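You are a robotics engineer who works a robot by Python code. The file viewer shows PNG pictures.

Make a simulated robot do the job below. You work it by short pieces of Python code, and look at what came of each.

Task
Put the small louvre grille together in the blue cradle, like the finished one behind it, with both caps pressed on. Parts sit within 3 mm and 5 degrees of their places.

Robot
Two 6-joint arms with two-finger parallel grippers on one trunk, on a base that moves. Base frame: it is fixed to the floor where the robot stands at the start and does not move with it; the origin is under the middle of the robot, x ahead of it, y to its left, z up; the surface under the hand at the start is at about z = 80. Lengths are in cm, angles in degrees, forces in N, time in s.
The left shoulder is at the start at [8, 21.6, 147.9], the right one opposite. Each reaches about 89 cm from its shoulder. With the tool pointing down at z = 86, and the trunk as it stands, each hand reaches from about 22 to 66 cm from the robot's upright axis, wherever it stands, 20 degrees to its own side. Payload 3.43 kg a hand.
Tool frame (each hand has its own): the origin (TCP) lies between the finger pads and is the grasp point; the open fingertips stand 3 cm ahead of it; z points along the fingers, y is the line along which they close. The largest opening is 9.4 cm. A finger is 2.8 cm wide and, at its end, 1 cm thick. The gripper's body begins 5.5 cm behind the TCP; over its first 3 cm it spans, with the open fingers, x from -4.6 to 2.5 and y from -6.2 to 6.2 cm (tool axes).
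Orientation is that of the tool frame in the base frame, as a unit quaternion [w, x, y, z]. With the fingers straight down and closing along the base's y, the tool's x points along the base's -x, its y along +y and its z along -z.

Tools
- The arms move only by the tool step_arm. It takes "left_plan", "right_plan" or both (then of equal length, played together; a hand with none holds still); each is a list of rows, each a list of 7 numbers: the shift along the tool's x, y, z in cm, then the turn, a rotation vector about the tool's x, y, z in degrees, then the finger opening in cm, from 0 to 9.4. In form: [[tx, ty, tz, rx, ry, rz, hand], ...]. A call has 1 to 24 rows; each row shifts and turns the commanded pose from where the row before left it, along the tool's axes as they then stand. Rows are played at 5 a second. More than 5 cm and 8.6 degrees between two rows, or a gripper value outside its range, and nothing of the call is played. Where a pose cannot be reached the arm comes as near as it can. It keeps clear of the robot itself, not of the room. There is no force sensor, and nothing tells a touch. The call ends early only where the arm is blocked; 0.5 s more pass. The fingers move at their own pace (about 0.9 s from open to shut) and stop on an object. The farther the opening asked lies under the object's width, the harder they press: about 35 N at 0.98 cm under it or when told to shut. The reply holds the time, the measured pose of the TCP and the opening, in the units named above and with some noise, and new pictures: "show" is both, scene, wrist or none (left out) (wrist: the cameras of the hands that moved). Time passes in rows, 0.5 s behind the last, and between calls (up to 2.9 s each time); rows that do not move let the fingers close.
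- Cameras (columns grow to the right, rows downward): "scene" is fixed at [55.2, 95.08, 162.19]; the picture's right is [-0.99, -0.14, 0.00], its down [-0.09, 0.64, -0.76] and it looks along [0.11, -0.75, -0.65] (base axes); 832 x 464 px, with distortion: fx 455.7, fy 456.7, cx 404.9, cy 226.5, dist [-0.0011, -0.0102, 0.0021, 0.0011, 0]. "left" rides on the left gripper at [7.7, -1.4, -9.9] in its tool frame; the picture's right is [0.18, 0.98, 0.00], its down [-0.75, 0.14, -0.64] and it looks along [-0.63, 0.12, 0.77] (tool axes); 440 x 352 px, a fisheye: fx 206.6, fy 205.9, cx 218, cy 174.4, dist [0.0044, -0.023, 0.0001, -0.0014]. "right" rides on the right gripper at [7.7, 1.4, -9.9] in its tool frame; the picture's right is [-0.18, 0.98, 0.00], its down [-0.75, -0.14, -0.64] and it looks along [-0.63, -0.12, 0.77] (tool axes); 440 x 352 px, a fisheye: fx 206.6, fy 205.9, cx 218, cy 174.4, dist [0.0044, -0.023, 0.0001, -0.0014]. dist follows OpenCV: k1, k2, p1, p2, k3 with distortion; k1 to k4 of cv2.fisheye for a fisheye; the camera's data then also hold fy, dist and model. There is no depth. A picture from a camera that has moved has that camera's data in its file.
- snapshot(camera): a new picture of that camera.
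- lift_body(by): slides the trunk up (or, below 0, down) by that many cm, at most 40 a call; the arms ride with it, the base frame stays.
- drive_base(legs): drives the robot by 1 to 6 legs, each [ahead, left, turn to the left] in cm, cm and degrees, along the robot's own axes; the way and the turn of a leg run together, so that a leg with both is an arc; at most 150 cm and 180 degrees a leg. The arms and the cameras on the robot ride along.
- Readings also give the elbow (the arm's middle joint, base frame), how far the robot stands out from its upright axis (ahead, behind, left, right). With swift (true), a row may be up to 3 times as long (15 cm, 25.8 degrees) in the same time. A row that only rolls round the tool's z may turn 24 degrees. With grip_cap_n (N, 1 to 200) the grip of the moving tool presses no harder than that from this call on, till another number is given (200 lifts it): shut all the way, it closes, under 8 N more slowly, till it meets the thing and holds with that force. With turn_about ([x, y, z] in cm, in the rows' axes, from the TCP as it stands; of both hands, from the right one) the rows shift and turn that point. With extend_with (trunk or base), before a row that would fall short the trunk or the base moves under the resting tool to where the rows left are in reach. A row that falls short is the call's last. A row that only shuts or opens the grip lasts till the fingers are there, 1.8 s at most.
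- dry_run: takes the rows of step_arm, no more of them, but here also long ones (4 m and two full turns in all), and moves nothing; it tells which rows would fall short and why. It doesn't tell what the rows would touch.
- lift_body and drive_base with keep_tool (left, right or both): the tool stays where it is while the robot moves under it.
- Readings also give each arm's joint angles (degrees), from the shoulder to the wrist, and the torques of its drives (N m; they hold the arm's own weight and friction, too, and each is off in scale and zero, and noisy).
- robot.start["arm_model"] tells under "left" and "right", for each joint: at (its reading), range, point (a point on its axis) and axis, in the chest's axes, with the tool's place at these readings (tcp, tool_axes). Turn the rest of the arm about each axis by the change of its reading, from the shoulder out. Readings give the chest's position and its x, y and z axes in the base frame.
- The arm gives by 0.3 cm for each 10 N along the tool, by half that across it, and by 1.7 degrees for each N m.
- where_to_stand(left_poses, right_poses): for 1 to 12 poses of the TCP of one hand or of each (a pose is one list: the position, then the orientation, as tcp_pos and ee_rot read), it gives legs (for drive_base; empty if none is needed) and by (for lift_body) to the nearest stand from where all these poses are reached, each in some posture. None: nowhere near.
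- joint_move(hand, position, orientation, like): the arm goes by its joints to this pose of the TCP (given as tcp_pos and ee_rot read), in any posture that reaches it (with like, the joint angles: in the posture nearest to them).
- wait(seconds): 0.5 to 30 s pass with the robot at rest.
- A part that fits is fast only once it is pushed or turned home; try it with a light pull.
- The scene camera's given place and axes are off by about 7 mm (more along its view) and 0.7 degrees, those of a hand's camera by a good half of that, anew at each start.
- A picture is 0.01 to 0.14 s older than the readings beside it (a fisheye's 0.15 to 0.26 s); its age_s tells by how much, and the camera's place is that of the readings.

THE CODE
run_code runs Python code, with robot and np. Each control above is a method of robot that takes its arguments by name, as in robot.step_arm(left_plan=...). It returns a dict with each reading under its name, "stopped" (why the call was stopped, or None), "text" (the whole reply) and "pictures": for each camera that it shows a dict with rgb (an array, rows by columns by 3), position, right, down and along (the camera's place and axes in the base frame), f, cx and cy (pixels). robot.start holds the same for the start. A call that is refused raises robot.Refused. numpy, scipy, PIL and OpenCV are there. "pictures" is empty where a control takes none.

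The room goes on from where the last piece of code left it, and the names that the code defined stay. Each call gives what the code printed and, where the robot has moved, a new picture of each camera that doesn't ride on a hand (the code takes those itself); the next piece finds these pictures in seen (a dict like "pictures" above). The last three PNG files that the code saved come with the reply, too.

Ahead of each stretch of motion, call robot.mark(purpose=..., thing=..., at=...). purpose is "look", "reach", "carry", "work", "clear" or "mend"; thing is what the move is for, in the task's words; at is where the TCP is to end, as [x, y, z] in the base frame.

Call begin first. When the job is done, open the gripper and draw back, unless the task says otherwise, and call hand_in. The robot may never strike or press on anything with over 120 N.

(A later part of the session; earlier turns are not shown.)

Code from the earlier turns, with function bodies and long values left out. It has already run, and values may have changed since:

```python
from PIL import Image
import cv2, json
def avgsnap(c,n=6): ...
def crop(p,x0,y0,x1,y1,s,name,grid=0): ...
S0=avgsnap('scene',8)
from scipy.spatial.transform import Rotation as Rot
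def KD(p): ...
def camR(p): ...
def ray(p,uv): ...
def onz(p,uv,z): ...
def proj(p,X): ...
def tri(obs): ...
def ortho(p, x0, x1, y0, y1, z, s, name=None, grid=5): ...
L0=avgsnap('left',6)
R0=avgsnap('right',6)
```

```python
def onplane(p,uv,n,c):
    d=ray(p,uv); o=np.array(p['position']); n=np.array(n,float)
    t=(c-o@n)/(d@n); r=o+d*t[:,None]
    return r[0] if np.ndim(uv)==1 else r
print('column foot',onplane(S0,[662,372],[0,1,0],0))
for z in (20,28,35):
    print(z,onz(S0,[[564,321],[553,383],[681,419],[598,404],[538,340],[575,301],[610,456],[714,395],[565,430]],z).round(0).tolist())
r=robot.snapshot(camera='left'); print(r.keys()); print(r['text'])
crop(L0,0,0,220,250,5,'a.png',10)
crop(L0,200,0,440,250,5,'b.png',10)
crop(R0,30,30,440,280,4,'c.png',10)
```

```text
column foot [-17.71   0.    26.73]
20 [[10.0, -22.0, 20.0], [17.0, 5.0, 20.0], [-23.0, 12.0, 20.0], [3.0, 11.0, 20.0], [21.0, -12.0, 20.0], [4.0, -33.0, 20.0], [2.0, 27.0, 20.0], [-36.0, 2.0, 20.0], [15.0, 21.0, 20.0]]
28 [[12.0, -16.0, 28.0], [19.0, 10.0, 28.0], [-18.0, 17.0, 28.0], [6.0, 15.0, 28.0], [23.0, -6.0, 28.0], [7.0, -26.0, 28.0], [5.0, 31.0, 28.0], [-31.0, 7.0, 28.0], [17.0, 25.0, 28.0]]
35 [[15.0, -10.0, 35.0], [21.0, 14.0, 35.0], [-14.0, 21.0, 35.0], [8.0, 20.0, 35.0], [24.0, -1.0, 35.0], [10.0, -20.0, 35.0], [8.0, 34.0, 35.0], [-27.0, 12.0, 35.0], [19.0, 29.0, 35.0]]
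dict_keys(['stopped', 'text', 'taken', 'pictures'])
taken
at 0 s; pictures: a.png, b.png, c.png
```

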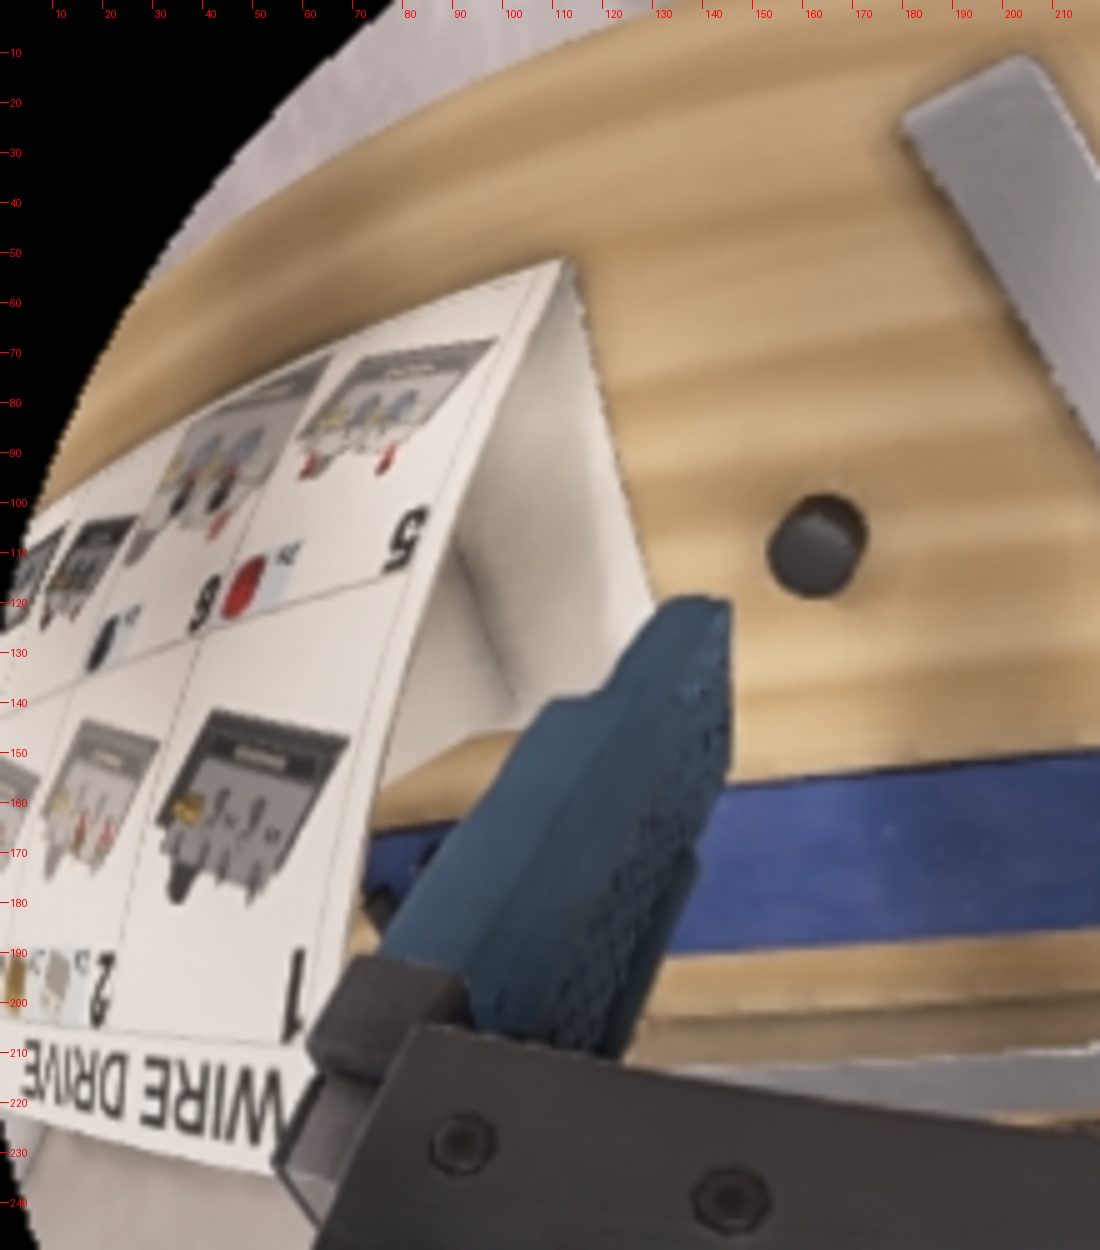

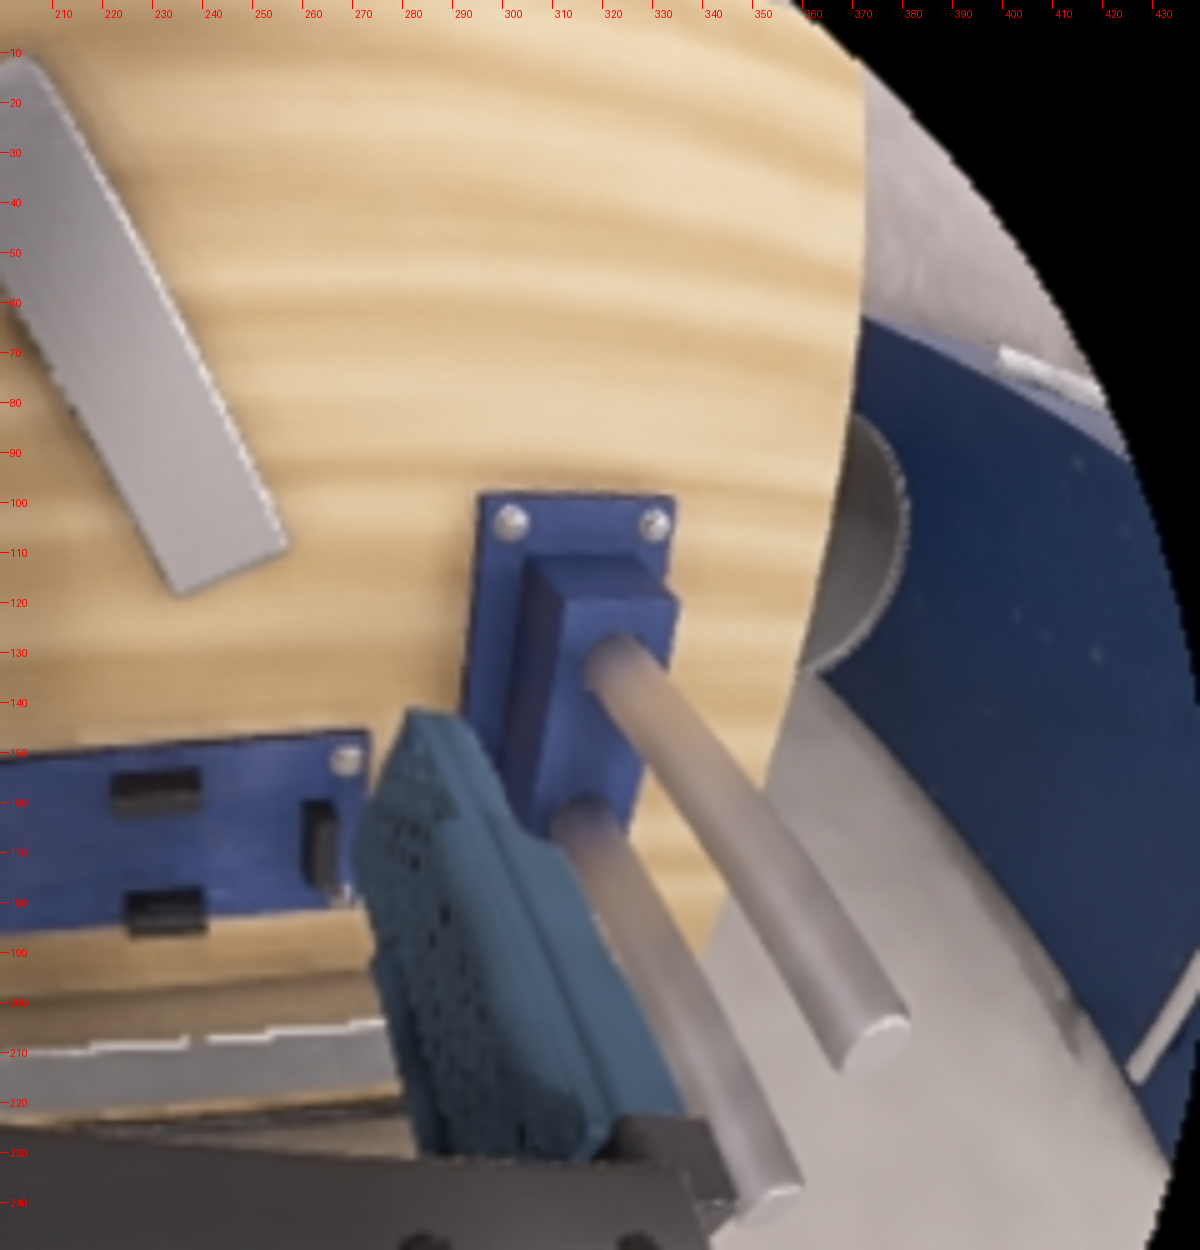

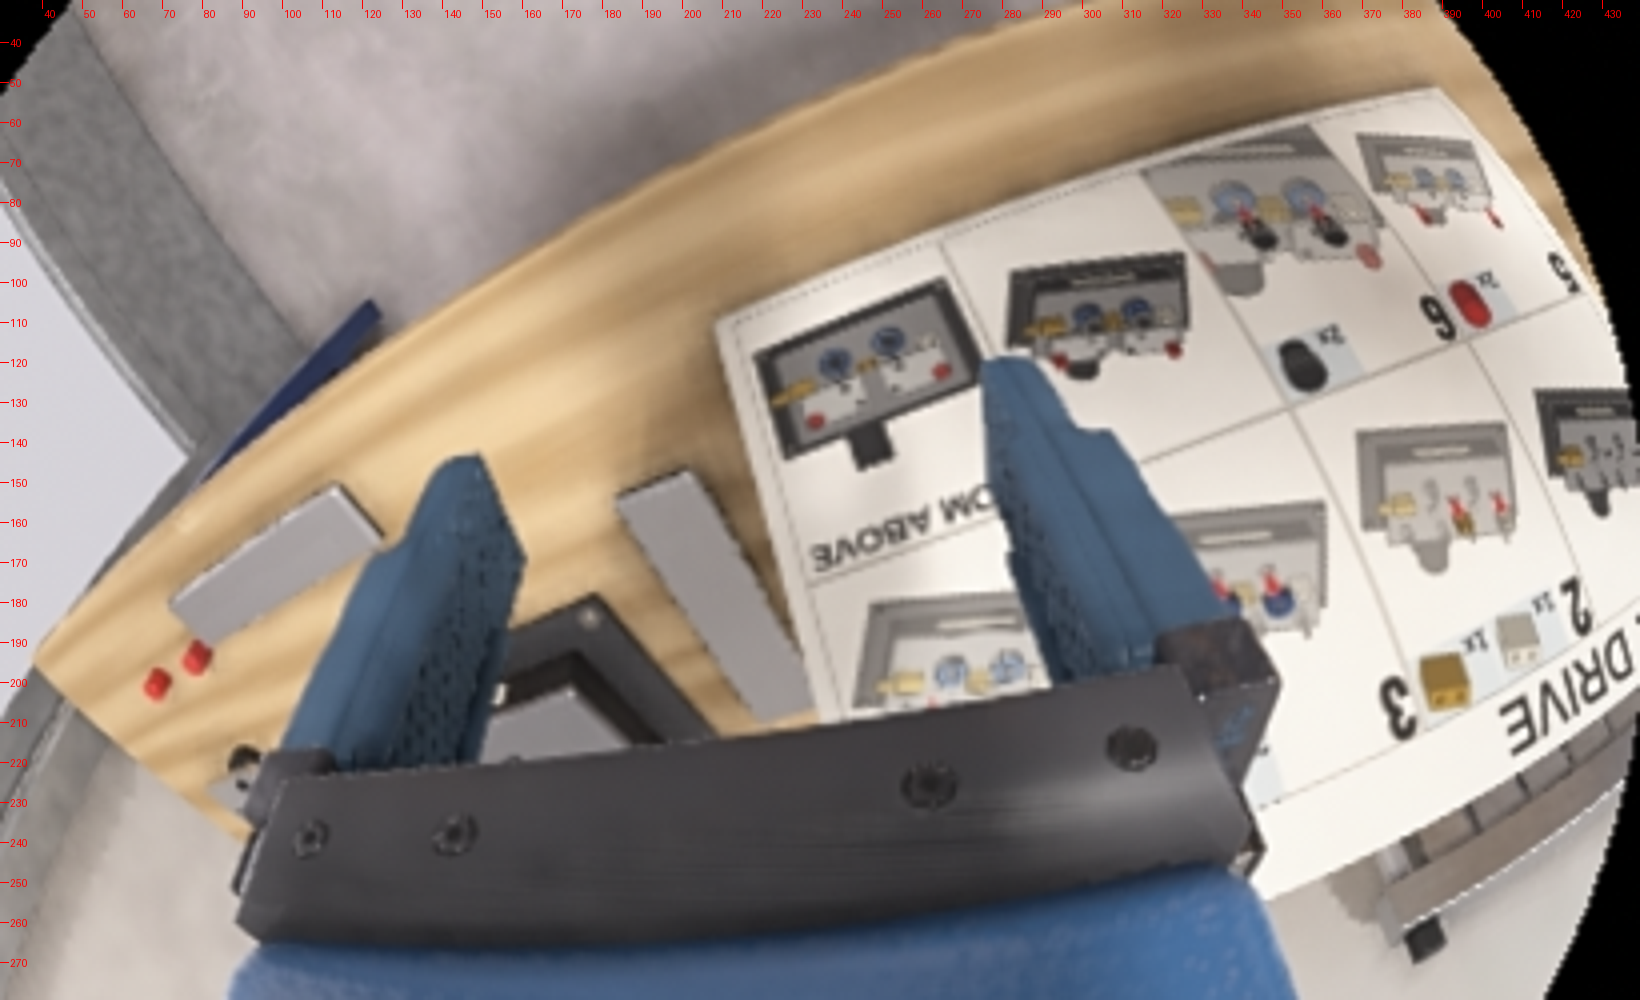

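```python
from scipy.optimize import least_squares
def q2R(q): return Rot.from_quat([q[1],q[2],q[3],q[0]]).as_matrix()
def R2q(R):
    q=Rot.from_matrix(R).as_quat(); return [float(q[3]),float(q[0]),float(q[1]),float(q[2])]
st=robot.start
def avgsnap(c,n=6):
    ps=[robot.snapshot(camera=c)['pictures'][c] for i in range(n)]
    q=dict(ps[0]); q['rgb']=np.mean([p['rgb'] for p in ps],0).round().astype(np.uint8)
    q['position']=np.mean([p['position'] for p in ps],0)
    R=Rot.from_matrix([camR(p) for p in ps]).mean().as_matrix()
    q['right'],q['down'],q['along']=R.T
    q['sd']=np.std([p['position'] for p in ps],0); q['cam']=c
    return q
L0=avgsnap('left',10); R0=avgsnap('right',10); S0['cam']='scene'
print(L0['position'],L0['sd'],R0['position'],R0['sd'])
for h,p in (('left',L0),('right',R0)):
    T=np.array(st[h+'_tcp_pos']); R=q2R(st[h+'_ee_rot'])
    print(h,(p['position']-T)@R, (R.T@camR(p)).T.round(4).tolist())
    print(proj(p,T+np.array([[1.4,-4.7,3],[1.4,4.7,3],[-1.4,-4.7,3],[-1.4,4.7,3],[1.4,-5.7,3],[1.4,5.7,3]])@R.T))
T=np.array(st['left_tcp_pos']); print(proj(S0,T+np.array([[1.4,5.7,-3],[-1.4,5.7,-3]])))
crop(S0,430,0,540,130,8,'a.png',10)
crop(S0,425,100,545,280,7,'b.png',10)
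crop(S0,530,0,832,300,4,'c.png',20)
```

```text
[ 47.73  30.4  115.72] [0. 0. 0.] [ 49.2  -23.46 116.17] [0. 0. 0.]
left [ 7.59 -1.4  -9.69] [[0.1842, 0.9829, 0.0003], [-0.7531, 0.1413, -0.6425], [-0.6315, 0.1181, 0.7663]]
[[153.7  116.55]
 [284.78 138.43]
 [153.14 150.04]
 [272.37 167.95]
 [140.02 115.06]
 [296.61 141.08]]
right [  7.73   1.55 -10.01] [[-0.1831, 0.9831, -0.0002], [-0.7529, -0.1403, -0.6429], [-0.6321, -0.1176, 0.7659]]
[[151.1  138.02]
 [279.03 116.62]
 [163.2  166.92]
 [279.85 149.41]
 [139.55 140.6 ]
 [292.48 115.13]]
[[441.54 269.13]
 [457.16 270.74]]
at 0 s; pictures: a.png, b.png, c.png
```

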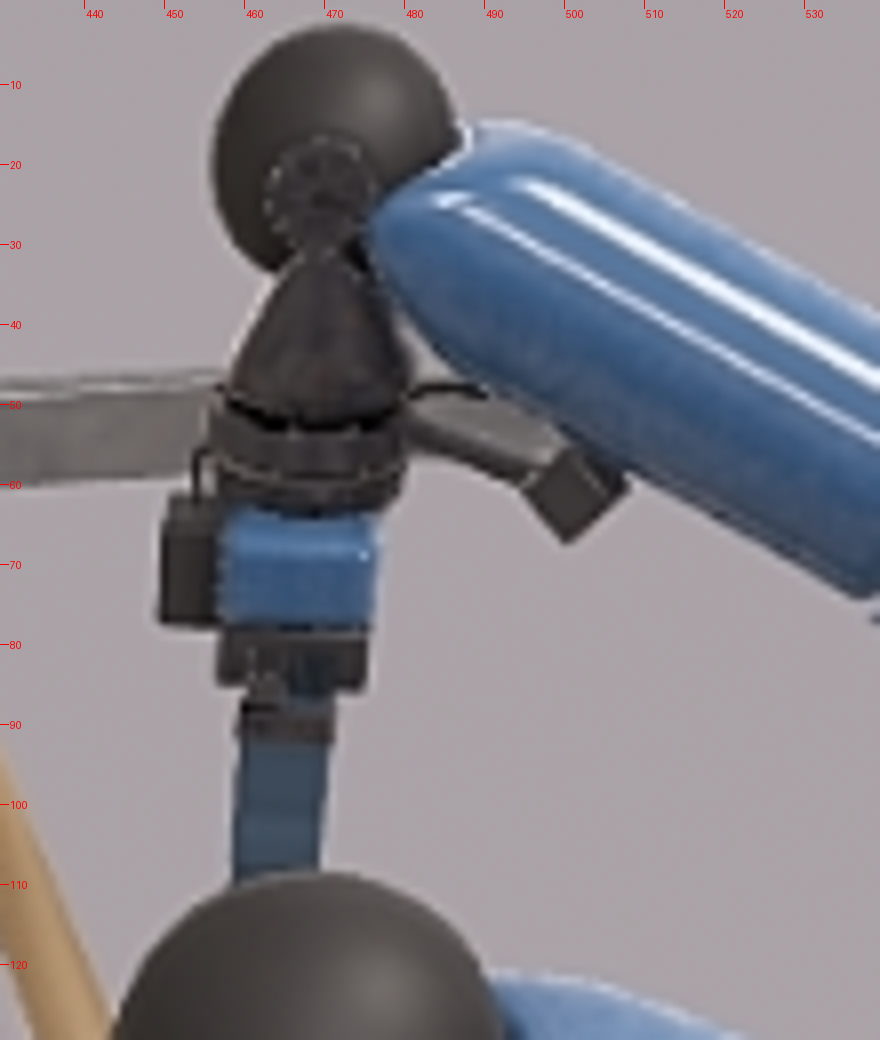

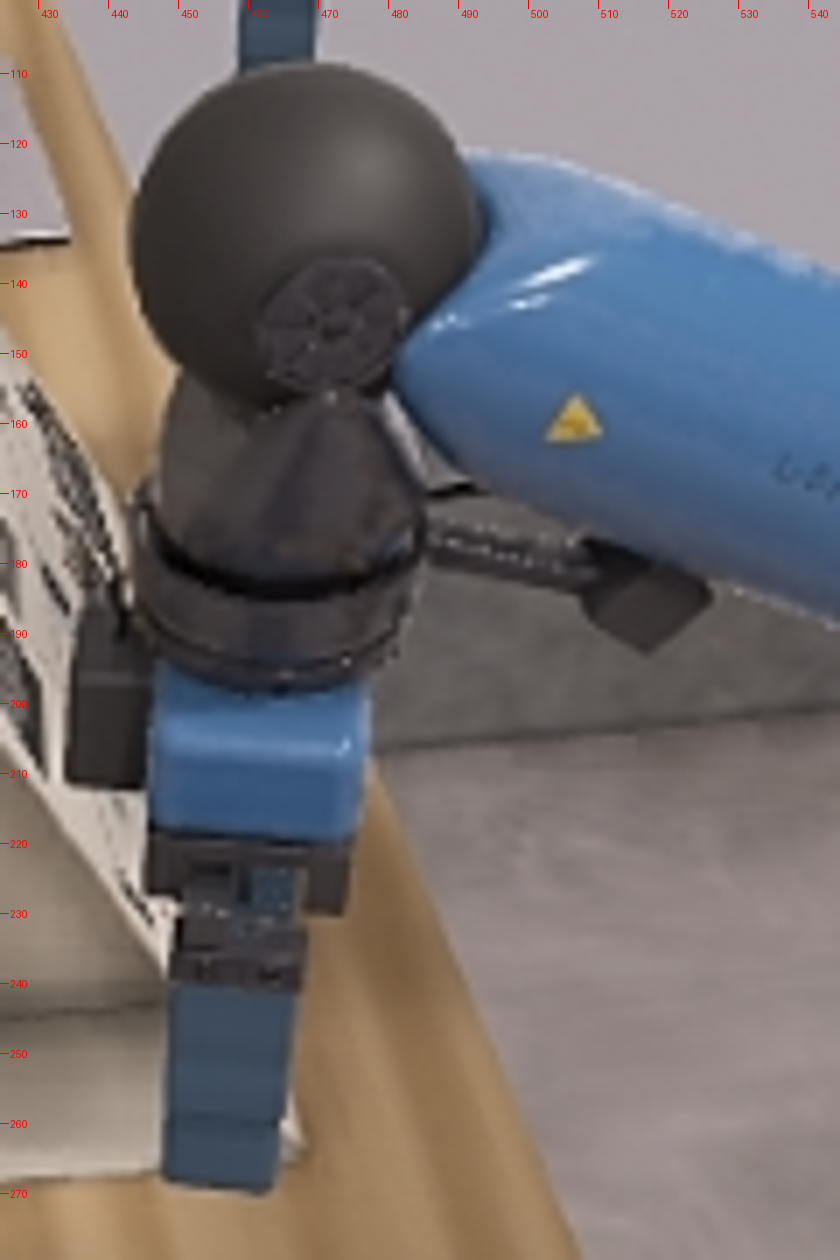

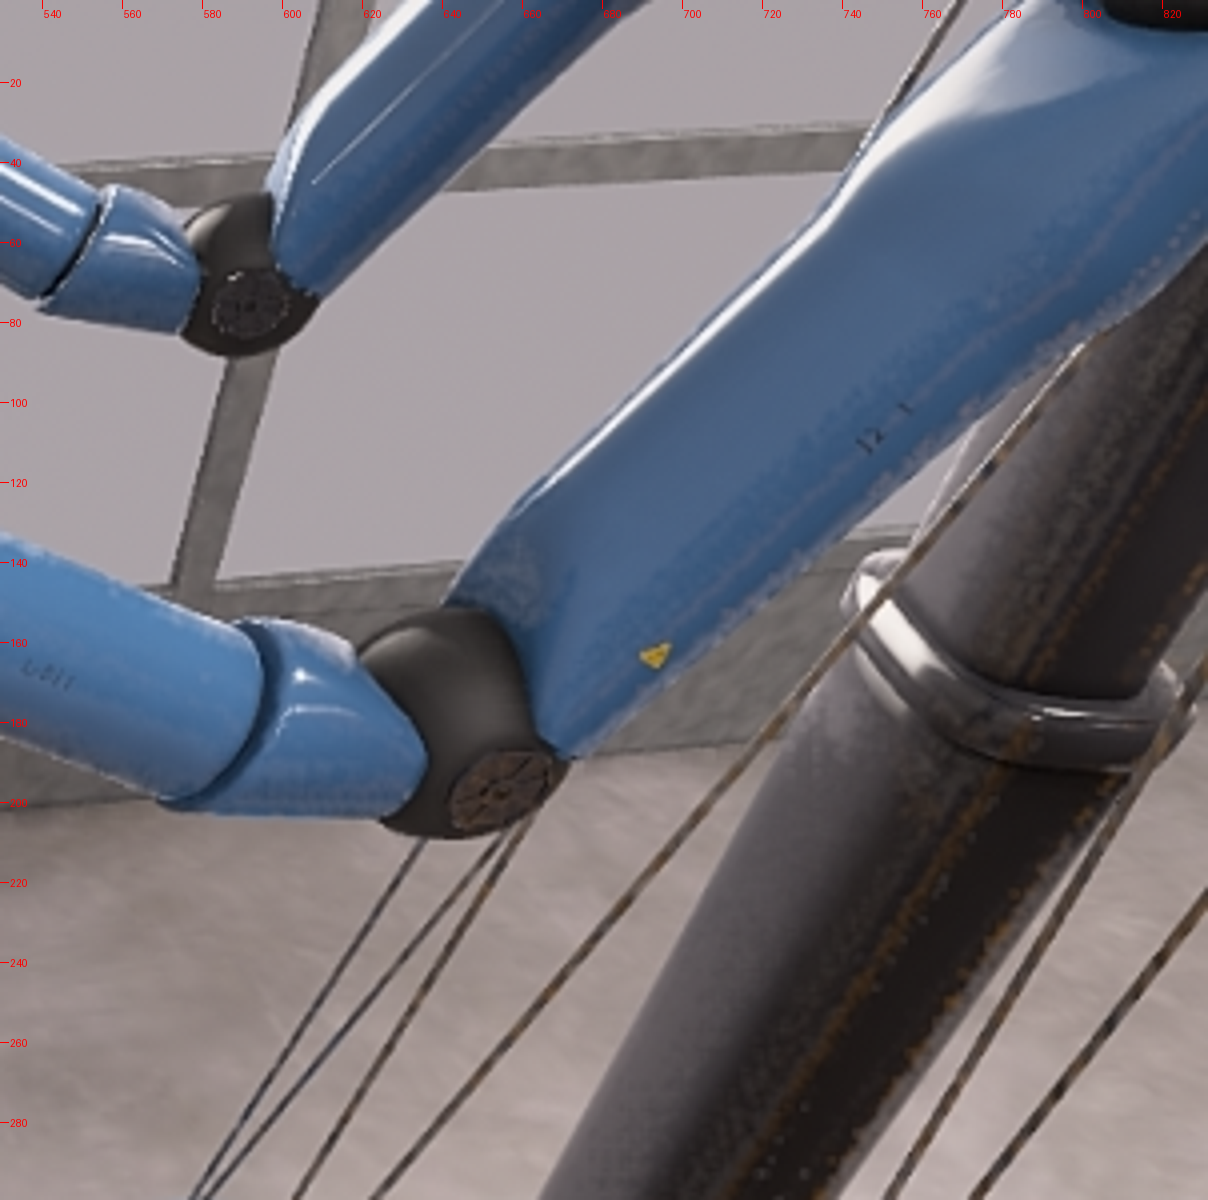

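```python
def ortho_R(M):
    U,_,V=np.linalg.svd(M); return U@V
MOUNT={'left':(np.array([7.7,-1.4,-9.9]),ortho_R(np.array([[0.1835,0.983,0],[-0.753,0.1406,-0.6428],[-0.6319,0.118,0.766]]).T)),
       'right':(np.array([7.7,1.4,-9.9]),ortho_R(np.array([[-0.1835,0.983,0],[-0.753,-0.1406,-0.6428],[-0.6319,-0.118,0.766]]).T))}
CAL={'scene':np.zeros(6),'left':np.zeros(6),'right':np.zeros(6)}
def setpose(p,pos,R):
    q=dict(p); q['position']=np.array(pos); q['right'],q['down'],q['along']=R.T; return q
def attach(p,h,rd):
    # tool pose of a hand picture: mean of TCP reading and the pose implied by the camera data
    t,M=MOUNT[h]; Rc=ortho_R(camR(p))@M.T; Tc=p['position']-Rc@t
    Rr=q2R(rd[h+'_ee_rot']); Tr=np.array(rd[h+'_tcp_pos'])
    p['R']=Rot.from_matrix([Rc,Rr]).mean().as_matrix(); p['T']=(Tc+Tr)/2; p['cam']=h; p['grip']=rd[h+'_grip_width']
    return p
def cal(p,c=None,dp=None):
    h=p['cam']; c=CAL[h] if c is None else c
    dR=Rot.from_rotvec(np.radians(c[3:])).as_matrix()
    if h=='scene':
        return setpose(p,S0['position']+c[:3],dR@ortho_R(camR(S0)))
    T,R=p['T'],p['R']
    if dp is not None:
        T=T+dp[:3]; R=Rot.from_rotvec(np.radians(dp[3:])).as_matrix()@R
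    t,M=MOUNT[h]
    return setpose(p,T+R@(t+c[:3]),R@dR@M)
attach(L0,'left',st); attach(R0,'right',st)
FR={'S':S0,'L0':L0,'R0':R0}
OBS={ # name:(height over table or None,[(frame,uv)])
'hb_fr':(0.7,[('S',(436.3,390.7)),('L0',(301.8,104))]),
'hb_fl':(0.7,[('S',(443,422.8)),('L0',(330.6,104.3))]),
'cb_bl':(0.7,[('S',(342,374.5)),('L0',(268.5,178))]),
'A1':(0.6,[('S',(489.3,301.7)),('L0',(180,23.5))]),
'A2':(0.6,[('S',(501.3,314.3)),('L0',(205.5,10.5))]),
'cap1':(None,[('S',(421.6,286.0)),('L0',(162,111))]),
'p1':(None,[('S',(420.7,335.3)),('L0',(374.5,208))]),
'p2':(None,[('S',(373.5,341)),('L0',(353,240.3))]),
'sh_bl':(0.3,[('S',(467.8,263.5)),('L0',(113,51)),('R0',(389,51.2))]),
'F1':(0.6,[('S',(434.5,133.2)),('R0',(113.5,150.3))]),
'F2':(0.6,[('S',(422,134.0)),('R0',(125.5,164))]),
'F3':(0.6,[('S',(426,108)),('R0',(71.5,180.5))]),
'red1':(None,[('S',(412.7,105.7)),('R0',(78.5,193.5))]),
'red2':(None,[('S',(410,98)),('R0',(68.7,200.3))]),
'tfr':(0,[('S',(425,83.7)),('R0',(37.7,195))]),
'wb':(0.7,[('S',(394.5,147)),('R0',(177,183.3))]),
'mcap':(None,[('S',(235,180.5)),('R0',(386.5,266.5))]),
}
# tool-fixed points: (observing frame, frame of the hand, tool xyz, uv, sd)
TOOLOBS=[('L0','L0',(1.4,-4.7,3),(145.9,119.3),1.0),('L0','L0',(1.4,4.7,3),(281,141.3),1.0),
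 ('R0','R0',(1.4,-4.7,3),(149,142.7),1.0),('R0','R0',(1.4,4.7,3),(275,119),1.0),('R0','R0',(-1.4,-4.7,3),(160.9,169.5),1.5),('L0','L0',(-1.4,4.7,3),(270.5,169),2.0),
 ('S','L0',(-1.4,5.7,3),(447.7,268.3),0.6),('S','L0',(1.4,5.7,3),(463.4,269.9),0.6),
 ('S','L0',(0,0,-20.5),(468.3,133.5),0.8),('S','R0',(0,0,-20.5),(471.3,19),0.8)]
def BA(verbose=True):
    names=list(OBS); hf=[k for k in FR if FR[k]['cam']!='scene']
    X0=[tri([(cal(FR[f]),uv) for f,uv in OBS[n][1]])[0] if len(OBS[n][1])>1 else onz(cal(FR[OBS[n][1][0][0]]),OBS[n][1][0][1],80+OBS[n][0]) for n in names]
    x0=np.r_[CAL['scene'],CAL['left'],CAL['right'],80,np.zeros(6*len(hf)),np.ravel(X0)]
    def un(x):
        C={'scene':x[:6],'left':x[6:12],'right':x[12:18]}
        dp={k:x[19+6*i:25+6*i] for i,k in enumerate(hf)}
        return C,x[18],dp,x[19+6*len(hf):].reshape(-1,3)
    def res(x,show=False):
        C,z0,dp,X=un(x); r=[C['scene'][:3]/0.7,C['scene'][3:]/0.6,C['left'][:3]/0.3,C['left'][3:]/0.35,C['right'][:3]/0.3,C['right'][3:]/0.35,[(z0-80)/0.5]]
        cams={k:cal(FR[k],C[FR[k]['cam']],dp.get(k)) for k in FR}
        for k in hf: r+= [dp[k][:3]/0.07,dp[k][3:]/0.08]
        for n,P in zip(names,X):
            hz,ob=OBS[n]; es=[]
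            if hz is not None: r.append([(P[2]-z0-hz)/0.12])
            for f,uv in ob:
                e=proj(cams[f],P)-uv; r.append(e/0.5); es.append(e.round(1).tolist())
            if show: print(n,P,es)
        for f,g,t,uv,sd in TOOLOBS:
            P=FR[g]['T']+dp[g][:3]+Rot.from_rotvec(np.radians(dp[g][3:])).as_matrix()@FR[g]['R']@np.array(t)
            e=proj(cams[f],P)-uv; r.append(e/sd)
            if show: print(f,g,t,e)
        return np.concatenate(r)
    s=least_squares(res,x0,loss='soft_l1',f_scale=2.0)
    C,z0,dp,X=un(s.x); res(s.x,verbose)
    cov=np.sqrt(np.diag(np.linalg.inv(s.jac.T@s.jac)))
    print('cal',C,'z0',z0,'\nsd',cov[:19])
    return C,z0,dp,dict(zip(names,X))
C,Z0,DP,PT=BA()
```

```text
hb_fr [56.87 48.27 80.61] [[0.1, -0.1], [0.1, 0.1]]
hb_fl [55.09 54.29 80.59] [[0.0, -0.1], [0.2, 0.1]]
cb_bl [75.47 47.62 80.65] [[0.2, 0.2], [-0.2, 0.3]]
A1 [47.16 24.72 80.51] [[-0.3, -0.3], [0.2, -0.3]]
A2 [44.47 28.25 80.61] [[-0.1, 0.5], [-0.2, -0.1]]
cap1 [62.71 23.6  81.97] [[-0.0, -0.0], [0.0, -0.0]]
p1 [ 59.71  52.33 102.99] [[0.1, 0.1], [-0.1, 0.1]]
p2 [ 66.7   54.29 102.92] [[-0.2, -0.2], [0.1, -0.2]]
sh_bl [52.46 13.21 80.29] [[-0.2, 0.2], [-0.1, 0.1], [-0.0, -0.3]]
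F1 [ 66.98 -49.95  80.53] [[0.0, -0.1], [0.0, 0.0]]
F2 [ 71.25 -48.78  80.52] [[0.2, -0.0], [0.1, 0.1]]
F3 [ 72.39 -68.94  80.58] [[-0.5, -0.0], [-0.1, -0.4]]
red1 [ 77.51 -69.9   80.67] [[0.1, 0.2], [-0.1, 0.1]]
red2 [ 79.54 -76.61  80.68] [[0.0, 0.1], [-0.0, 0.1]]
tfr [ 75.49 -93.19  79.95] [[-0.2, -0.2], [0.1, -0.3]]
wb [ 79.36 -38.52  80.6 ] [[0.4, 0.1], [0.1, 0.3]]
mcap [105.62  17.34 102.96] [[0.1, 0.2], [-0.0, 0.3]]
L0 L0 (1.4, -4.7, 3) [1.45 0.13]
L0 L0 (1.4, 4.7, 3) [-0.45 -0.71]
R0 R0 (1.4, -4.7, 3) [-0.04 -0.77]
R0 R0 (1.4, 4.7, 3) [0.16 0.24]
R0 R0 (-1.4, -4.7, 3) [0.51 0.57]
L0 L0 (-1.4, 4.7, 3) [-2.21  1.4 ]
S L0 (-1.4, 5.7, 3) [-0.18 -0.27]
S L0 (1.4, 5.7, 3) [ 0.06 -0.21]
S L0 (0, 0, -20.5) [0.02 0.34]
S R0 (0, 0, -20.5) [ 0.71 -0.44]
cal {'scene': array([ 0.32, -0.93, -1.21,  0.14, -0.36,  0.42]), 'left': array([ 0.03,  0.37,  0.49, -0.08, -0.03,  0.1 ]), 'right': array([ 0.31,  0.32, -0.12, -0.67, -0.24,  0.35])} z0 79.94171987782323 
sd [0.26 0.24 0.3  0.13 0.18 0.14 0.09 0.09 0.11 0.24 0.22 0.19 0.09 0.09 0.12 0.23 0.26 0.2  0.15]
at 0 s; pictures: none, as the robot has not moved
```

```python
CAL.update(C)
S=cal(S0); L=cal(L0,dp=DP['L0']); Rr=cal(R0,dp=DP['R0'])
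TH=16.0
def Rz(a): return Rot.from_euler('z',a,degrees=True).as_matrix()
def Ry(a): return Rot.from_euler('y',a,degrees=True).as_matrix()
def Rx(a): return Rot.from_euler('x',a,degrees=True).as_matrix()
RT=Rz(TH)
def b2t(P): return np.array(P)@RT
def t2b(P): return np.array(P)@RT.T
def orthoT(p,u0,u1,v0,v1,z,s,name=None,grid=5):
    q=setpose(p,b2t(p['position']),RT.T@camR(p))
    return ortho(q,u0,u1,v0,v1,z,s,name,grid)
def show(n,uv,z,p=None): print(n,b2t(onz(S if p is None else p,uv,z)).round(2).tolist())
show('cradle plate',[[336.6,381.7],[385.4,376],[332.4,213.5],[366.4,210.7]],80.3)
show('cradle bolts',[[342,374.5],[336,215],[362.3,212.5]],80.65)
show('cradle bolt L',[[268.8,151.3]],80.65,L)
show('toprail bottom',[[285.3,429.7],[312.7,425.7]],80)
for z in (82.5,83): show('toprail top',[[282,420.3],[309.6,416.2],[292,242.7],[310.7,241.3],[296,404.6],[301.3,248.3]],z)
show('botrail bottom',[[295.5,171.3],[310.6,170]],80)
for z in (83.5,84,84.5): show('botrail top',[[293.6,161.3],[309,160],[297,98],[309,97.3],[301.5,156.3],[303.3,100.4]],z)
show('A',[[180,23.5],[205.5,10.5],[235,118.8],[257.3,108.7]],80.55,L)
show('B',[[303.3,220.5],[319.8,219],[303,180.5],[318.3,179]],80.55)
show('C',[[257.8,203],[273.3,202.5],[269.3,165.7],[283.5,165]],80.55)
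show('D',[[326,166.7],[340.3,165.7],[325.3,136.5],[338.3,135.5]],80.55)
show('E',[[356.3,164.6],[356,157.5]],80.55); show('E',[[183.2,153],[201.5,146.3],[220,209.5]],80.55,Rr)
show('F',[[434.5,133.2],[422,134],[426,108],[413.5,108.6]],80.55)
show('cap2',[[275.3,144.5]],82.2)
show('sheetbase',[[390.7,271.7],[379.7,174.3],[467.8,263.5],[392,247.5],[385,190]],80.2); show('sheet br',[[207.7,109.7]],80.3,Rr)
for k in PT: print(k,b2t(PT[k]))
print('sheet tl',b2t(onplane(S,[406,182],RT[:,1],b2t(PT['sh_bl'])[1])))
show('table',[[425,83.7],[270.7,93],[197,450],[585,464],[476,205]],80)
show('model base',[[209.5,439],[249.8,433.7],[272.6,238.6]],80.3)
orthoT(S,40,115,-115,50,80.5,11,'a.png',5)
```

```text
cradle plate [[86.83, 26.12, 80.3], [77.28, 26.17, 80.3], [87.1, -26.24, 80.3], [77.53, -26.16, 80.3]]
cradle bolts [[85.72, 24.92, 80.65], [86.08, -24.99, 80.65], [78.73, -25.07, 80.65]]
cradle bolt L [[78.21, 24.66, 80.65]]
toprail bottom [[96.2, 34.23, 80.0], [91.31, 34.14, 80.0]]
toprail top [[96.37, 33.71, 82.5], [91.53, 33.6, 82.5], [97.22, -13.06, 82.5], [92.5, -12.93, 82.5], [94.05, 31.07, 82.5], [94.78, -10.63, 82.5]]
toprail top [[96.26, 33.97, 83.0], [91.45, 33.86, 83.0], [97.1, -12.49, 83.0], [92.42, -12.36, 83.0], [93.95, 31.35, 83.0], [94.68, -10.08, 83.0]]
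botrail bottom [[98.59, -49.71, 80.0], [93.83, -49.78, 80.0]]
botrail top [[98.64, -50.1, 83.5], [93.85, -50.16, 83.5], [99.81, -96.13, 83.5], [95.18, -96.06, 83.5], [96.29, -52.72, 83.5], [97.29, -93.6, 83.5]]
botrail top [[98.51, -49.29, 84.0], [93.76, -49.36, 84.0], [99.68, -95.02, 84.0], [95.07, -94.95, 84.0], [96.18, -51.89, 84.0], [97.17, -92.52, 84.0]]
botrail top [[98.39, -48.48, 84.5], [93.66, -48.55, 84.5], [99.55, -93.91, 84.5], [94.97, -93.85, 84.5], [96.07, -51.06, 84.5], [97.05, -91.43, 84.5]]
A [[52.19, 10.74, 80.55], [50.55, 14.93, 80.55], [70.46, 18.06, 80.55], [68.7, 22.21, 80.55]]
B [[95.08, -23.96, 80.55], [90.56, -23.98, 80.55], [95.9, -43.4, 80.55], [91.24, -43.54, 80.55]]
C [[108.47, -33.8, 80.55], [104.02, -33.41, 80.55], [107.01, -53.34, 80.55], [102.49, -53.1, 80.55]]
D [[88.88, -50.14, 80.55], [84.32, -50.07, 80.55], [89.14, -69.62, 80.55], [84.58, -69.67, 80.55]]
E [[79.19, -49.99, 80.55], [79.08, -54.27, 80.55]]
E [[59.02, -52.83, 80.55], [59.38, -48.61, 80.55], [78.84, -54.12, 80.55]]
F [[50.65, -66.41, 80.55], [55.13, -66.48, 80.55], [50.39, -86.25, 80.55], [55.26, -86.44, 80.55]]
cap2 [[105.67, -63.68, 82.2]]
sheetbase [[73.23, -1.74, 80.2], [72.18, -43.94, 80.2], [53.99, -1.92, 80.2], [71.98, -10.22, 80.2], [71.34, -35.42, 80.2]]
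sheet br [[52.97, -43.71, 80.3]]
hb_fr [67.97 30.72 80.61]
hb_fl [67.92 37.   80.59]
cb_bl [85.67 24.97 80.65]
A1 [52.15 10.77 80.51]
A2 [50.54 14.89 80.61]
cap1 [66.79  5.4  81.97]
p1 [ 71.82  33.84 102.99]
p2 [ 79.08  33.81 102.92]
sh_bl [54.07 -1.76 80.29]
F1 [ 50.62 -66.47  80.53]
F2 [ 55.04 -66.53  80.52]
F3 [ 50.59 -86.22  80.58]
red1 [ 55.24 -88.56  80.67]
red2 [ 55.35 -95.57  80.68]
tfr [  46.87 -110.39   79.95]
wb [ 65.67 -58.91  80.6 ]
mcap [106.31 -12.45 102.96]
sheet tl [ 69.34  -1.76 106.37]
table [[46.84, -110.02, 80.0], [111.87, -110.35, 80.0], [111.31, 35.84, 80.0], [45.39, 46.94, 80.0], [46.08, -24.79, 80.0]]
model base [[109.38, 34.3, 80.3], [102.39, 34.28, 80.3], [102.91, -17.86, 80.3]]
at 0 s; pictures: a.png
```

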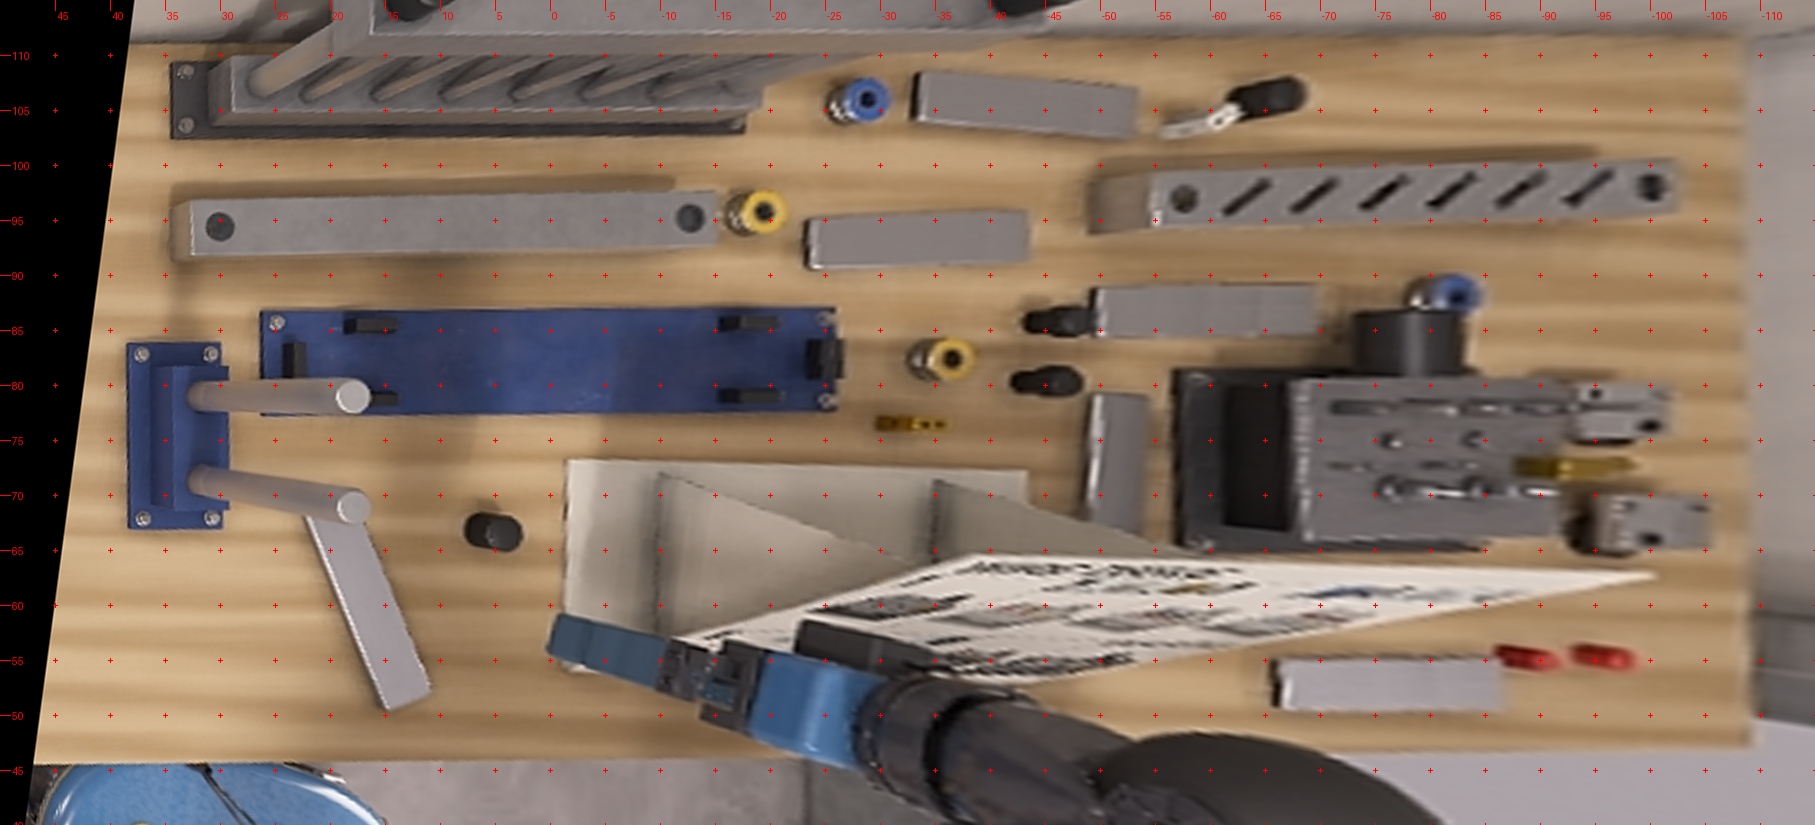

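```python
AM=st['arm_model']
def rv(a,deg): return Rot.from_rotvec(np.array(a)/np.linalg.norm(a)*np.radians(deg)).as_matrix()
L1,L2=36.43,31.98
def shoulder(h,stand):
    u,v,yaw,cz=stand; s=1 if h=='left' else -1
    return np.array([u,v,cz])+Rz(yaw)@np.array([7.96,21.56*s,0.02])
def ik(h,T,R,stand,near=None):
    # all in bench axes; stand=(u,v,yaw,chest z). returns joints (7) or None
    s=1 if h=='left' else -1
    Sh=shoulder(h,stand); W=np.array(T)-20.5*R[:,2]; d=W-Sh
    r=np.hypot(d[0],d[1]); D=np.hypot(r,d[2])
    if D>L1+L2-0.05 or D<15: return None
    az=np.degrees(np.arctan2(d[1],d[0])); q1=s*((az-stand[2]+180)%360-180)
    g=np.degrees(np.arctan2(r,-d[2]))
    a=np.degrees(np.arccos((L1*L1+D*D-L2*L2)/(2*L1*D))); b=180-np.degrees(np.arccos((L1*L1+L2*L2-D*D)/(2*L1*L2)))
    q2=g-a-5.85; q4=b+12.48
    el=q2+q4-90
    F=Rz(az)@Ry(-el)   # x: forearm, y: left, z: up
    M=F.T@R@np.array([[0,0,-1],[0,1,0],[1,0,0]])  # tool z->x, tool y->y, -tool x->z
    e=Rot.from_matrix(M).as_euler('XYX',degrees=True)
    sols=[]
    for e1,e2,e3 in (e,(e[0]+180,-e[1],e[2]+180)):
        w=lambda x:(x+180)%360-180
        sols.append(np.array([q1,q2,0,q4,-s*w(e1),-e2,-s*w(e3)]))
    if near is None: near=np.array([0,0,0,0,0,-90,0])
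    sols.sort(key=lambda q:np.abs(q-near)[4:].sum())
    return sols[0]
RNG=np.array(AM['left']['range'])
def jmargin(q):
    m=np.minimum(q-RNG[:,0],RNG[:,1]-q); m[2]=99; m[3]=min(q[3]-22,147-q[3]); return m.min()
def armpts(h,q,stand):
    s=1 if h=='left' else -1; Sh=shoulder(h,stand); az=stand[2]+s*q[0]
    A=Rz(az); ang=np.radians(q[1]+5.85); E=Sh+A@np.array([L1*np.sin(ang),0,-L1*np.cos(ang)])
    el=np.radians(q[1]+q[3]-90); f=A@np.array([np.cos(el),0,np.sin(el)])
    el2=el-np.radians(6.63); W=E+A@np.array([L2*np.cos(el2),0,L2*np.sin(el2)])
    P=[np.r_[Sh+(E-Sh)*t,5.5] for t in np.linspace(0,1,10)]
    P+=[np.r_[W-f*k,4.2] for k in np.arange(0,24,2.5)]+[np.r_[(W-f*22+E)/2,4.8]]
    return np.array(P)
def handpts(h,T,R,op=6):
    s=1 if h=='left' else -1
    P=[(0,0,z,3.8) for z in (-17,-14.5,-12.5)]
    yb=max(5.4,op/2+1.5)-1
    for x in(-1.5,1.5):
        for y in (-yb,-2,2,yb):
            for z in(-6.5,-9,-11): P.append((x,y,z,1.0))
    for y in(-1.5,1.5):
        for z in(-8,-11): P.append((-3.7,y,z,1.0))
    P+=[(8.6,-1.4*s,-10.9,2.3),(5.5,-1*s,-12.3,1.2)]
    for sg in(-1,1):
        for x in(-0.9,0.9):
            P+=[(x,sg*(op/2+0.5),z,0.5) for z in(2.5,1.2,0)]+[(x,sg*(op/2+1.0),z,0.7) for z in(-1.5,-3,-4.5)]
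    P=np.array(P,float); return np.c_[T+P[:,:3]@R.T,P[:,3]]
def box(c,hs,R=np.eye(3)): return (np.array(c,float),np.array(hs,float),R)
def bb(u0,u1,v0,v1,z1,z0=80): return box([(u0+u1)/2,(v0+v1)/2,(z0+z1)/2],[(u1-u0)/2,(v1-v0)/2,(z1-z0)/2])
ENV={'table':bb(45.5,112,-110.5,50,79.9,74),'wall':bb(111.7,130,-200,200,250,0),
 'sheet':box([61.2,-22.8,93.2],[0.3,21.1,15.3],Rz(-1.4)@Ry(30)),
 'sup':box([63.8,-22.8,88],[2.8,13,9],Ry(-12)),
 'model':bb(103.5,108.7,-15.2,31.7,103),'wire':bb(64.5,81.5,-77,-56.5,88),'motor':bb(80,86.5,-76,-66,86),
 'post1':bb(70.8,72.8,32.8,34.8,103),'post2':bb(78.1,80.1,32.8,34.8,103),'holder':bb(67,84,30,38,83.7),
 'toprail':bb(91.3,97.2,-13,34.2,82.5),'botrail':bb(93.8,99.8,-96,-49.7,83.8),
 'knob1':bb(84.3,87.3,-46,-43,83),'knob2':bb(78.8,81.8,-46,-43,83),'white':bb(102.5,104.8,-59.5,-55.5,83),'cap2':bb(104.2,107.2,-65.2,-62.2,82.2),
 'y1':bb(93.8,97.5,-19.5,-15.5,81.5),'b1':bb(104,107.6,-28.7,-25,81.5),'red':bb(54.2,56.5,-96,-87,82),'cap1':bb(65.3,68.3,3.9,6.9,82.2)}
def dist(P,skip=(),env=None):
    best=(99,None)
    for k,(c,hs,R) in (ENV if env is None else env).items():
        if k in skip: continue
        d=np.abs((P[:,:3]-c)@R)-hs
        dd=np.linalg.norm(np.maximum(d,0),axis=1)+np.minimum(d.max(1),0)-P[:,3]
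        if dd.min()<best[0]: best=(round(float(dd.min()),1),k)
    return best
RD=np.array([[-1,0,0],[0,1,0],[0,0,-1.]])
def down(yaw): return Rz(yaw)@RD
stand0=(0,0,-16,147.88)
for h in('left','right'):
    T=b2t(st[h+'_tcp_pos']);R=RT.T@q2R(st[h+'_ee_rot'])
    q=ik(h,T,R,stand0); print(q,st[h+'_joint angles'],t2b(armpts(h,q,stand0)[9,:3]))
# check the wrist signs against the given model
def fk(h,q):
    m=AM[h]; R=np.eye(3); t=np.zeros(3)
    for i in range(7):
        if i==2: continue
        Ri=rv(m['axis'][i],q[i]-m['at'][i]); p=np.array(m['point'][i]); t=t+R@(p-Ri@p); R=R@Ri
    return t+R@np.array(m['tcp']),R@np.array(m['tool_axes']).T
for h in('left','right'):
    q=np.array([20,40,0,60,35,-70,50.]); T,R=fk(h,q); print(ik(h,T,R,(0,0,0,0),q))
# gripper body width from the left picture
for uv in [(82,204.5),(338,232),(62.5,250),(350,274)]:
    print((onplane(L,uv,L0['R'][:,0],L0['R'][:,0]@L0['T']+2.5)-L0['T'])@L0['R'])
for z in (25,30,35): print(z,onz(S,[[564,321],[553,383],[681,419],[538,340],[540,315],[575,301],[610,456],[714,395],[565,430]],z).round(0).tolist())
print('legs',b2t(onz(Rr,[[122,104],[125,108]],0)),b2t(onz(Rr,[[342,8],[342,13]],0)))
```

```text
[  12.21   24.01    0.     91.3     0.03 -115.2   -12.19] [12.2, 24.0, 0.0, 91.3, 0.0, -115.2, -12.2] [ 25.69  25.39 116.31]
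[   4.03   25.07    0.     89.81    0.   -114.88   -4.03] [4.0, 24.9, 0.0, 89.9, 0.0, -114.8, -4.0] [ 26.63 -22.88 116.65]
[ 20.    39.97   0.    60.04  35.   -70.    50.  ]
[ 19.99  39.97   0.    60.04  35.01 -69.99  50.01]
[ 2.5  -4.66 -5.63]
[ 2.5   4.75 -5.57]
[ 2.5  -4.59 -7.44]
[ 2.5   4.6  -7.45]
25 [[14.0, -18.0, 25.0], [20.0, 8.0, 25.0], [-17.0, 15.0, 25.0], [24.0, -8.0, 25.0], [23.0, -19.0, 25.0], [9.0, -28.0, 25.0], [6.0, 30.0, 25.0], [-30.0, 5.0, 25.0], [18.0, 24.0, 25.0]]
30 [[16.0, -14.0, 30.0], [22.0, 11.0, 30.0], [-14.0, 18.0, 30.0], [25.0, -4.0, 30.0], [24.0, -15.0, 30.0], [11.0, -24.0, 30.0], [8.0, 32.0, 30.0], [-27.0, 8.0, 30.0], [20.0, 26.0, 30.0]]
35 [[17.0, -10.0, 35.0], [23.0, 15.0, 35.0], [-12.0, 21.0, 35.0], [26.0, -0.0, 35.0], [25.0, -11.0, 35.0], [12.0, -19.0, 35.0], [10.0, 34.0, 35.0], [-24.0, 12.0, 35.0], [21.0, 29.0, 35.0]]
legs [[  49.66 -105.84    0.  ]
 [  52.98 -105.82    0.  ]] [[49.39 41.63  0.  ]
 [52.64 40.1   0.  ]]
at 0 s; pictures: none, as the robot has not moved
```

```python
def handpts(h,T,R,op=6):
    s=1 if h=='left' else -1
    P=[(0,0,z,3.8) for z in (-17,-14.5,-12.5)]
    for x in(-1.5,1.5):
        for y in (-4,-1.5,1.5,4):
            for z in(-6.5,-9,-11): P.append((x,y,z,1.0))
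    for sg in (-1,1): P.append((0,sg*(op/2+0.6),-5.8,1.0))
    for y in(-1.5,1.5):
        for z in(-8,-11): P.append((-3.7,y,z,1.0))
    P+=[(8.6,-1.4*s,-10.9,2.3),(5.5,-1*s,-12.3,1.2)]
    for sg in(-1,1):
        for x in(-0.9,0.9):
            P+=[(x,sg*(op/2+0.5),z,0.5) for z in(2.5,1.2,0)]+[(x,sg*(op/2+1.0),z,0.7) for z in(-1.5,-3,-4.5)]
    P=np.array(P,float); return np.c_[T+P[:,:3]@R.T,P[:,3]]
KEY={'rail':('right',[96.7,-72.7,83.8],down(-90)),'railup':('right',[96.7,-72.7,94],down(-90)),
 'placeR':('right',[82.2,0,84.2],down(-90)),'placeRup':('right',[82.2,0,92],down(-90)),
 'B':('right',[93.2,-35,83],down(-90)),'C':('right',[105.2,-46,83],down(-94)),'D':('right',[86.7,-60,83],down(-90)),
 'E':('right',[69,-51.5,83],down(0)),'F':('right',[52.9,-76,83],down(-90)),'AR':('right',[60.5,16.5,83],down(22)),'AL':('left',[60.5,16.5,83],down(22)),
 's1':('left',[82.2,15.3,99.5],down(-55)),'s1u':('left',[82.2,15.3,105],down(-55)),'s6':('left',[82.2,-15.3,99.5],down(-55)),'s6u':('left',[82.2,-15.3,105],down(-55)),
 'p1':('left',[71.8,33.8,102],down(0)),'p2':('left',[79.1,33.8,107],down(0)),'h6':('left',[82.2,-20.75,107],down(0)),
 'top':('left',[94.5,10.7,83.3],down(90)),'topu':('left',[82.2,0,107],down(90)),'cap1':('left',[66.8,5.4,83.2],down(90)),
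 'cap2':('right',[105.7,-63.7,83.2],down(-90))}
def score(k,stand):
    h,T,R=KEY[k]; q=ik(h,T,R,stand)
    if q is None: return -9,None
    d=dist(armpts(h,q,stand)); return min(d[0],jmargin(q)/1.0),d[1]
def best(k,u,v,yaw):
    o=[(score(k,(u,v,yaw,cz))[0],cz) for cz in (150.5,147,143,139,135,130,125,120,115,110)]
    ok=[c for s_,c in o if s_>=2]
    return (max(ok),min(ok)) if ok else None
print('      '+' '.join('%8s'%k for k in KEY))
for yaw in (0,15,30):
    for v in (5,-10,-20,-30,-40,-50,-60):
        print('%3d%4d'%(yaw,v),' '.join('%8s'%('%d-%d'%b if (b:=best(k,29,v,yaw)) else '.') for k in KEY))
```

```text
rail   railup   placeR placeRup        B        C        D        E        F       AR       AL       s1      s1u       s6      s6u       p1       p2       h6      top     topu     cap1     cap2
  0   5        .        .        .  150-150        .        .        .        .  130-115  150-130  150-135  150-147  150-150  147-135  150-139  150-150        .  143-130  135-120  150-150  150-135        .
  0 -10        .        .        .  150-147        .        .        .        .  150-130  143-125  150-135  150-147  150-150  150-143  150-147  150-150        .  150-147  139-120        .  150-135        .
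  0 -20  110-110  120-110        .  139-139        .        .  143-130  150-139  150-135  130-115  150-135  150-147  150-150  150-143  150-150  150-147  150-150  150-150  135-120        .  150-135        .
  0 -30  125-115  139-125        .        .        .        .  147-130  150-135  150-135        .  150-135  150-143  150-147  150-147  150-150  150-143  150-143        .        .        .  150-135        .
  0 -40  130-120  143-130        .        .        .        .  147-130  150-135  150-130        .  150-130  150-139  150-143  150-147  150-150  147-135  135-120        .        .  150-150        .        .
  0 -50  135-120  147-130        .        .  110-110        .  147-125  150-135  150-130        .  147-125  143-130  150-135  150-147  150-150        .        .        .        .  150-147        .        .
  0 -60  135-120  143-130        .        .        .        .  143-125  150-130  150-130        .  135-120        .        .  150-143  150-147        .        .  150-150        .  150-143        .        .
 15   5        .        .        .        .  143-143        .        .        .  125-115  150-135  150-135  150-143  150-147  130-120  135-125  150-150  150-150        .  120-110  150-143  150-130        .
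 15 -10        .        .        .  150-150  147-147        .        .        .  150-130  150-130  150-135  150-143  150-147  150-135  150-143  150-147  150-150  150-139  125-115  150-150  150-135        .
 15 -20  125-115  135-120        .  150-147  147-147        .  147-143        .  150-130  135-120  150-135  150-143  150-147  150-139  150-147  150-147  150-147  150-147  125-110  150-150  150-135        .
 15 -30  135-120  147-130        .        .        .        .  150-130  150-135  150-135        .  150-135  150-139  150-143  150-143  150-147  150-139  150-139  150-150        .  150-150  150-135        .
 15 -40  139-125  150-135        .        .        .  125-110  150-130  150-135  150-130        .  150-130  150-135  150-139  150-143  150-147  139-130        .  150-150        .  150-147  150-143        .
 15 -50  143-125  150-135        .        .  125-115  115-110  150-130  150-135  150-130        .  143-125  130-120  139-125  150-143  150-147        .        .  150-150        .  150-143  150-150        .
 15 -60  143-125  150-135        .        .  110-110        .  150-130  150-135  150-130        .  130-115        .        .  150-139  150-147        .        .  150-147        .  150-135        .        .
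 30   5        .        .        .        .        .        .        .        .        .  150-135  150-135  150-135  150-143        .        .  150-147  150-147        .        .  150-135  150-130        .
 30 -10        .        .        .        .  150-150  130-130        .        .        .  150-130  150-135  150-139  150-143  143-130  147-135  150-147  150-143  143-130        .  150-143  150-130        .
 30 -20  130-130  139-130        .  150-150  150-150  135-135  150-150        .        .  143-135  150-135  150-135  150-143  150-135  150-139  150-143  150-139  150-139        .  150-147  150-130        .
 30 -30  139-125  150-135        .  147-143  150-150        .  150-135  150-139        .  125-125  150-130  147-135  150-139  150-139  150-143  147-135  130-125  150-143        .  150-147  150-130        .
 30 -40  143-125  150-135        .        .  147-147  135-120  150-130  150-130  150-130        .  150-130  135-125  143-130  150-139  150-143        .        .  150-147        .  150-143  150-135        .
 30 -50  147-130  150-139        .        .  143-125  130-120  150-130  150-135  150-130        .  139-125        .        .  150-135  150-143        .        .  150-147        .  150-135        .        .
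 30 -60  147-130  150-139        .        .  130-120  120-110  150-130  150-135  150-135        .  125-110        .        .  147-135  150-139        .        .  150-143        .        .        .        .
at 0 s; pictures: none, as the robot has not moved
```

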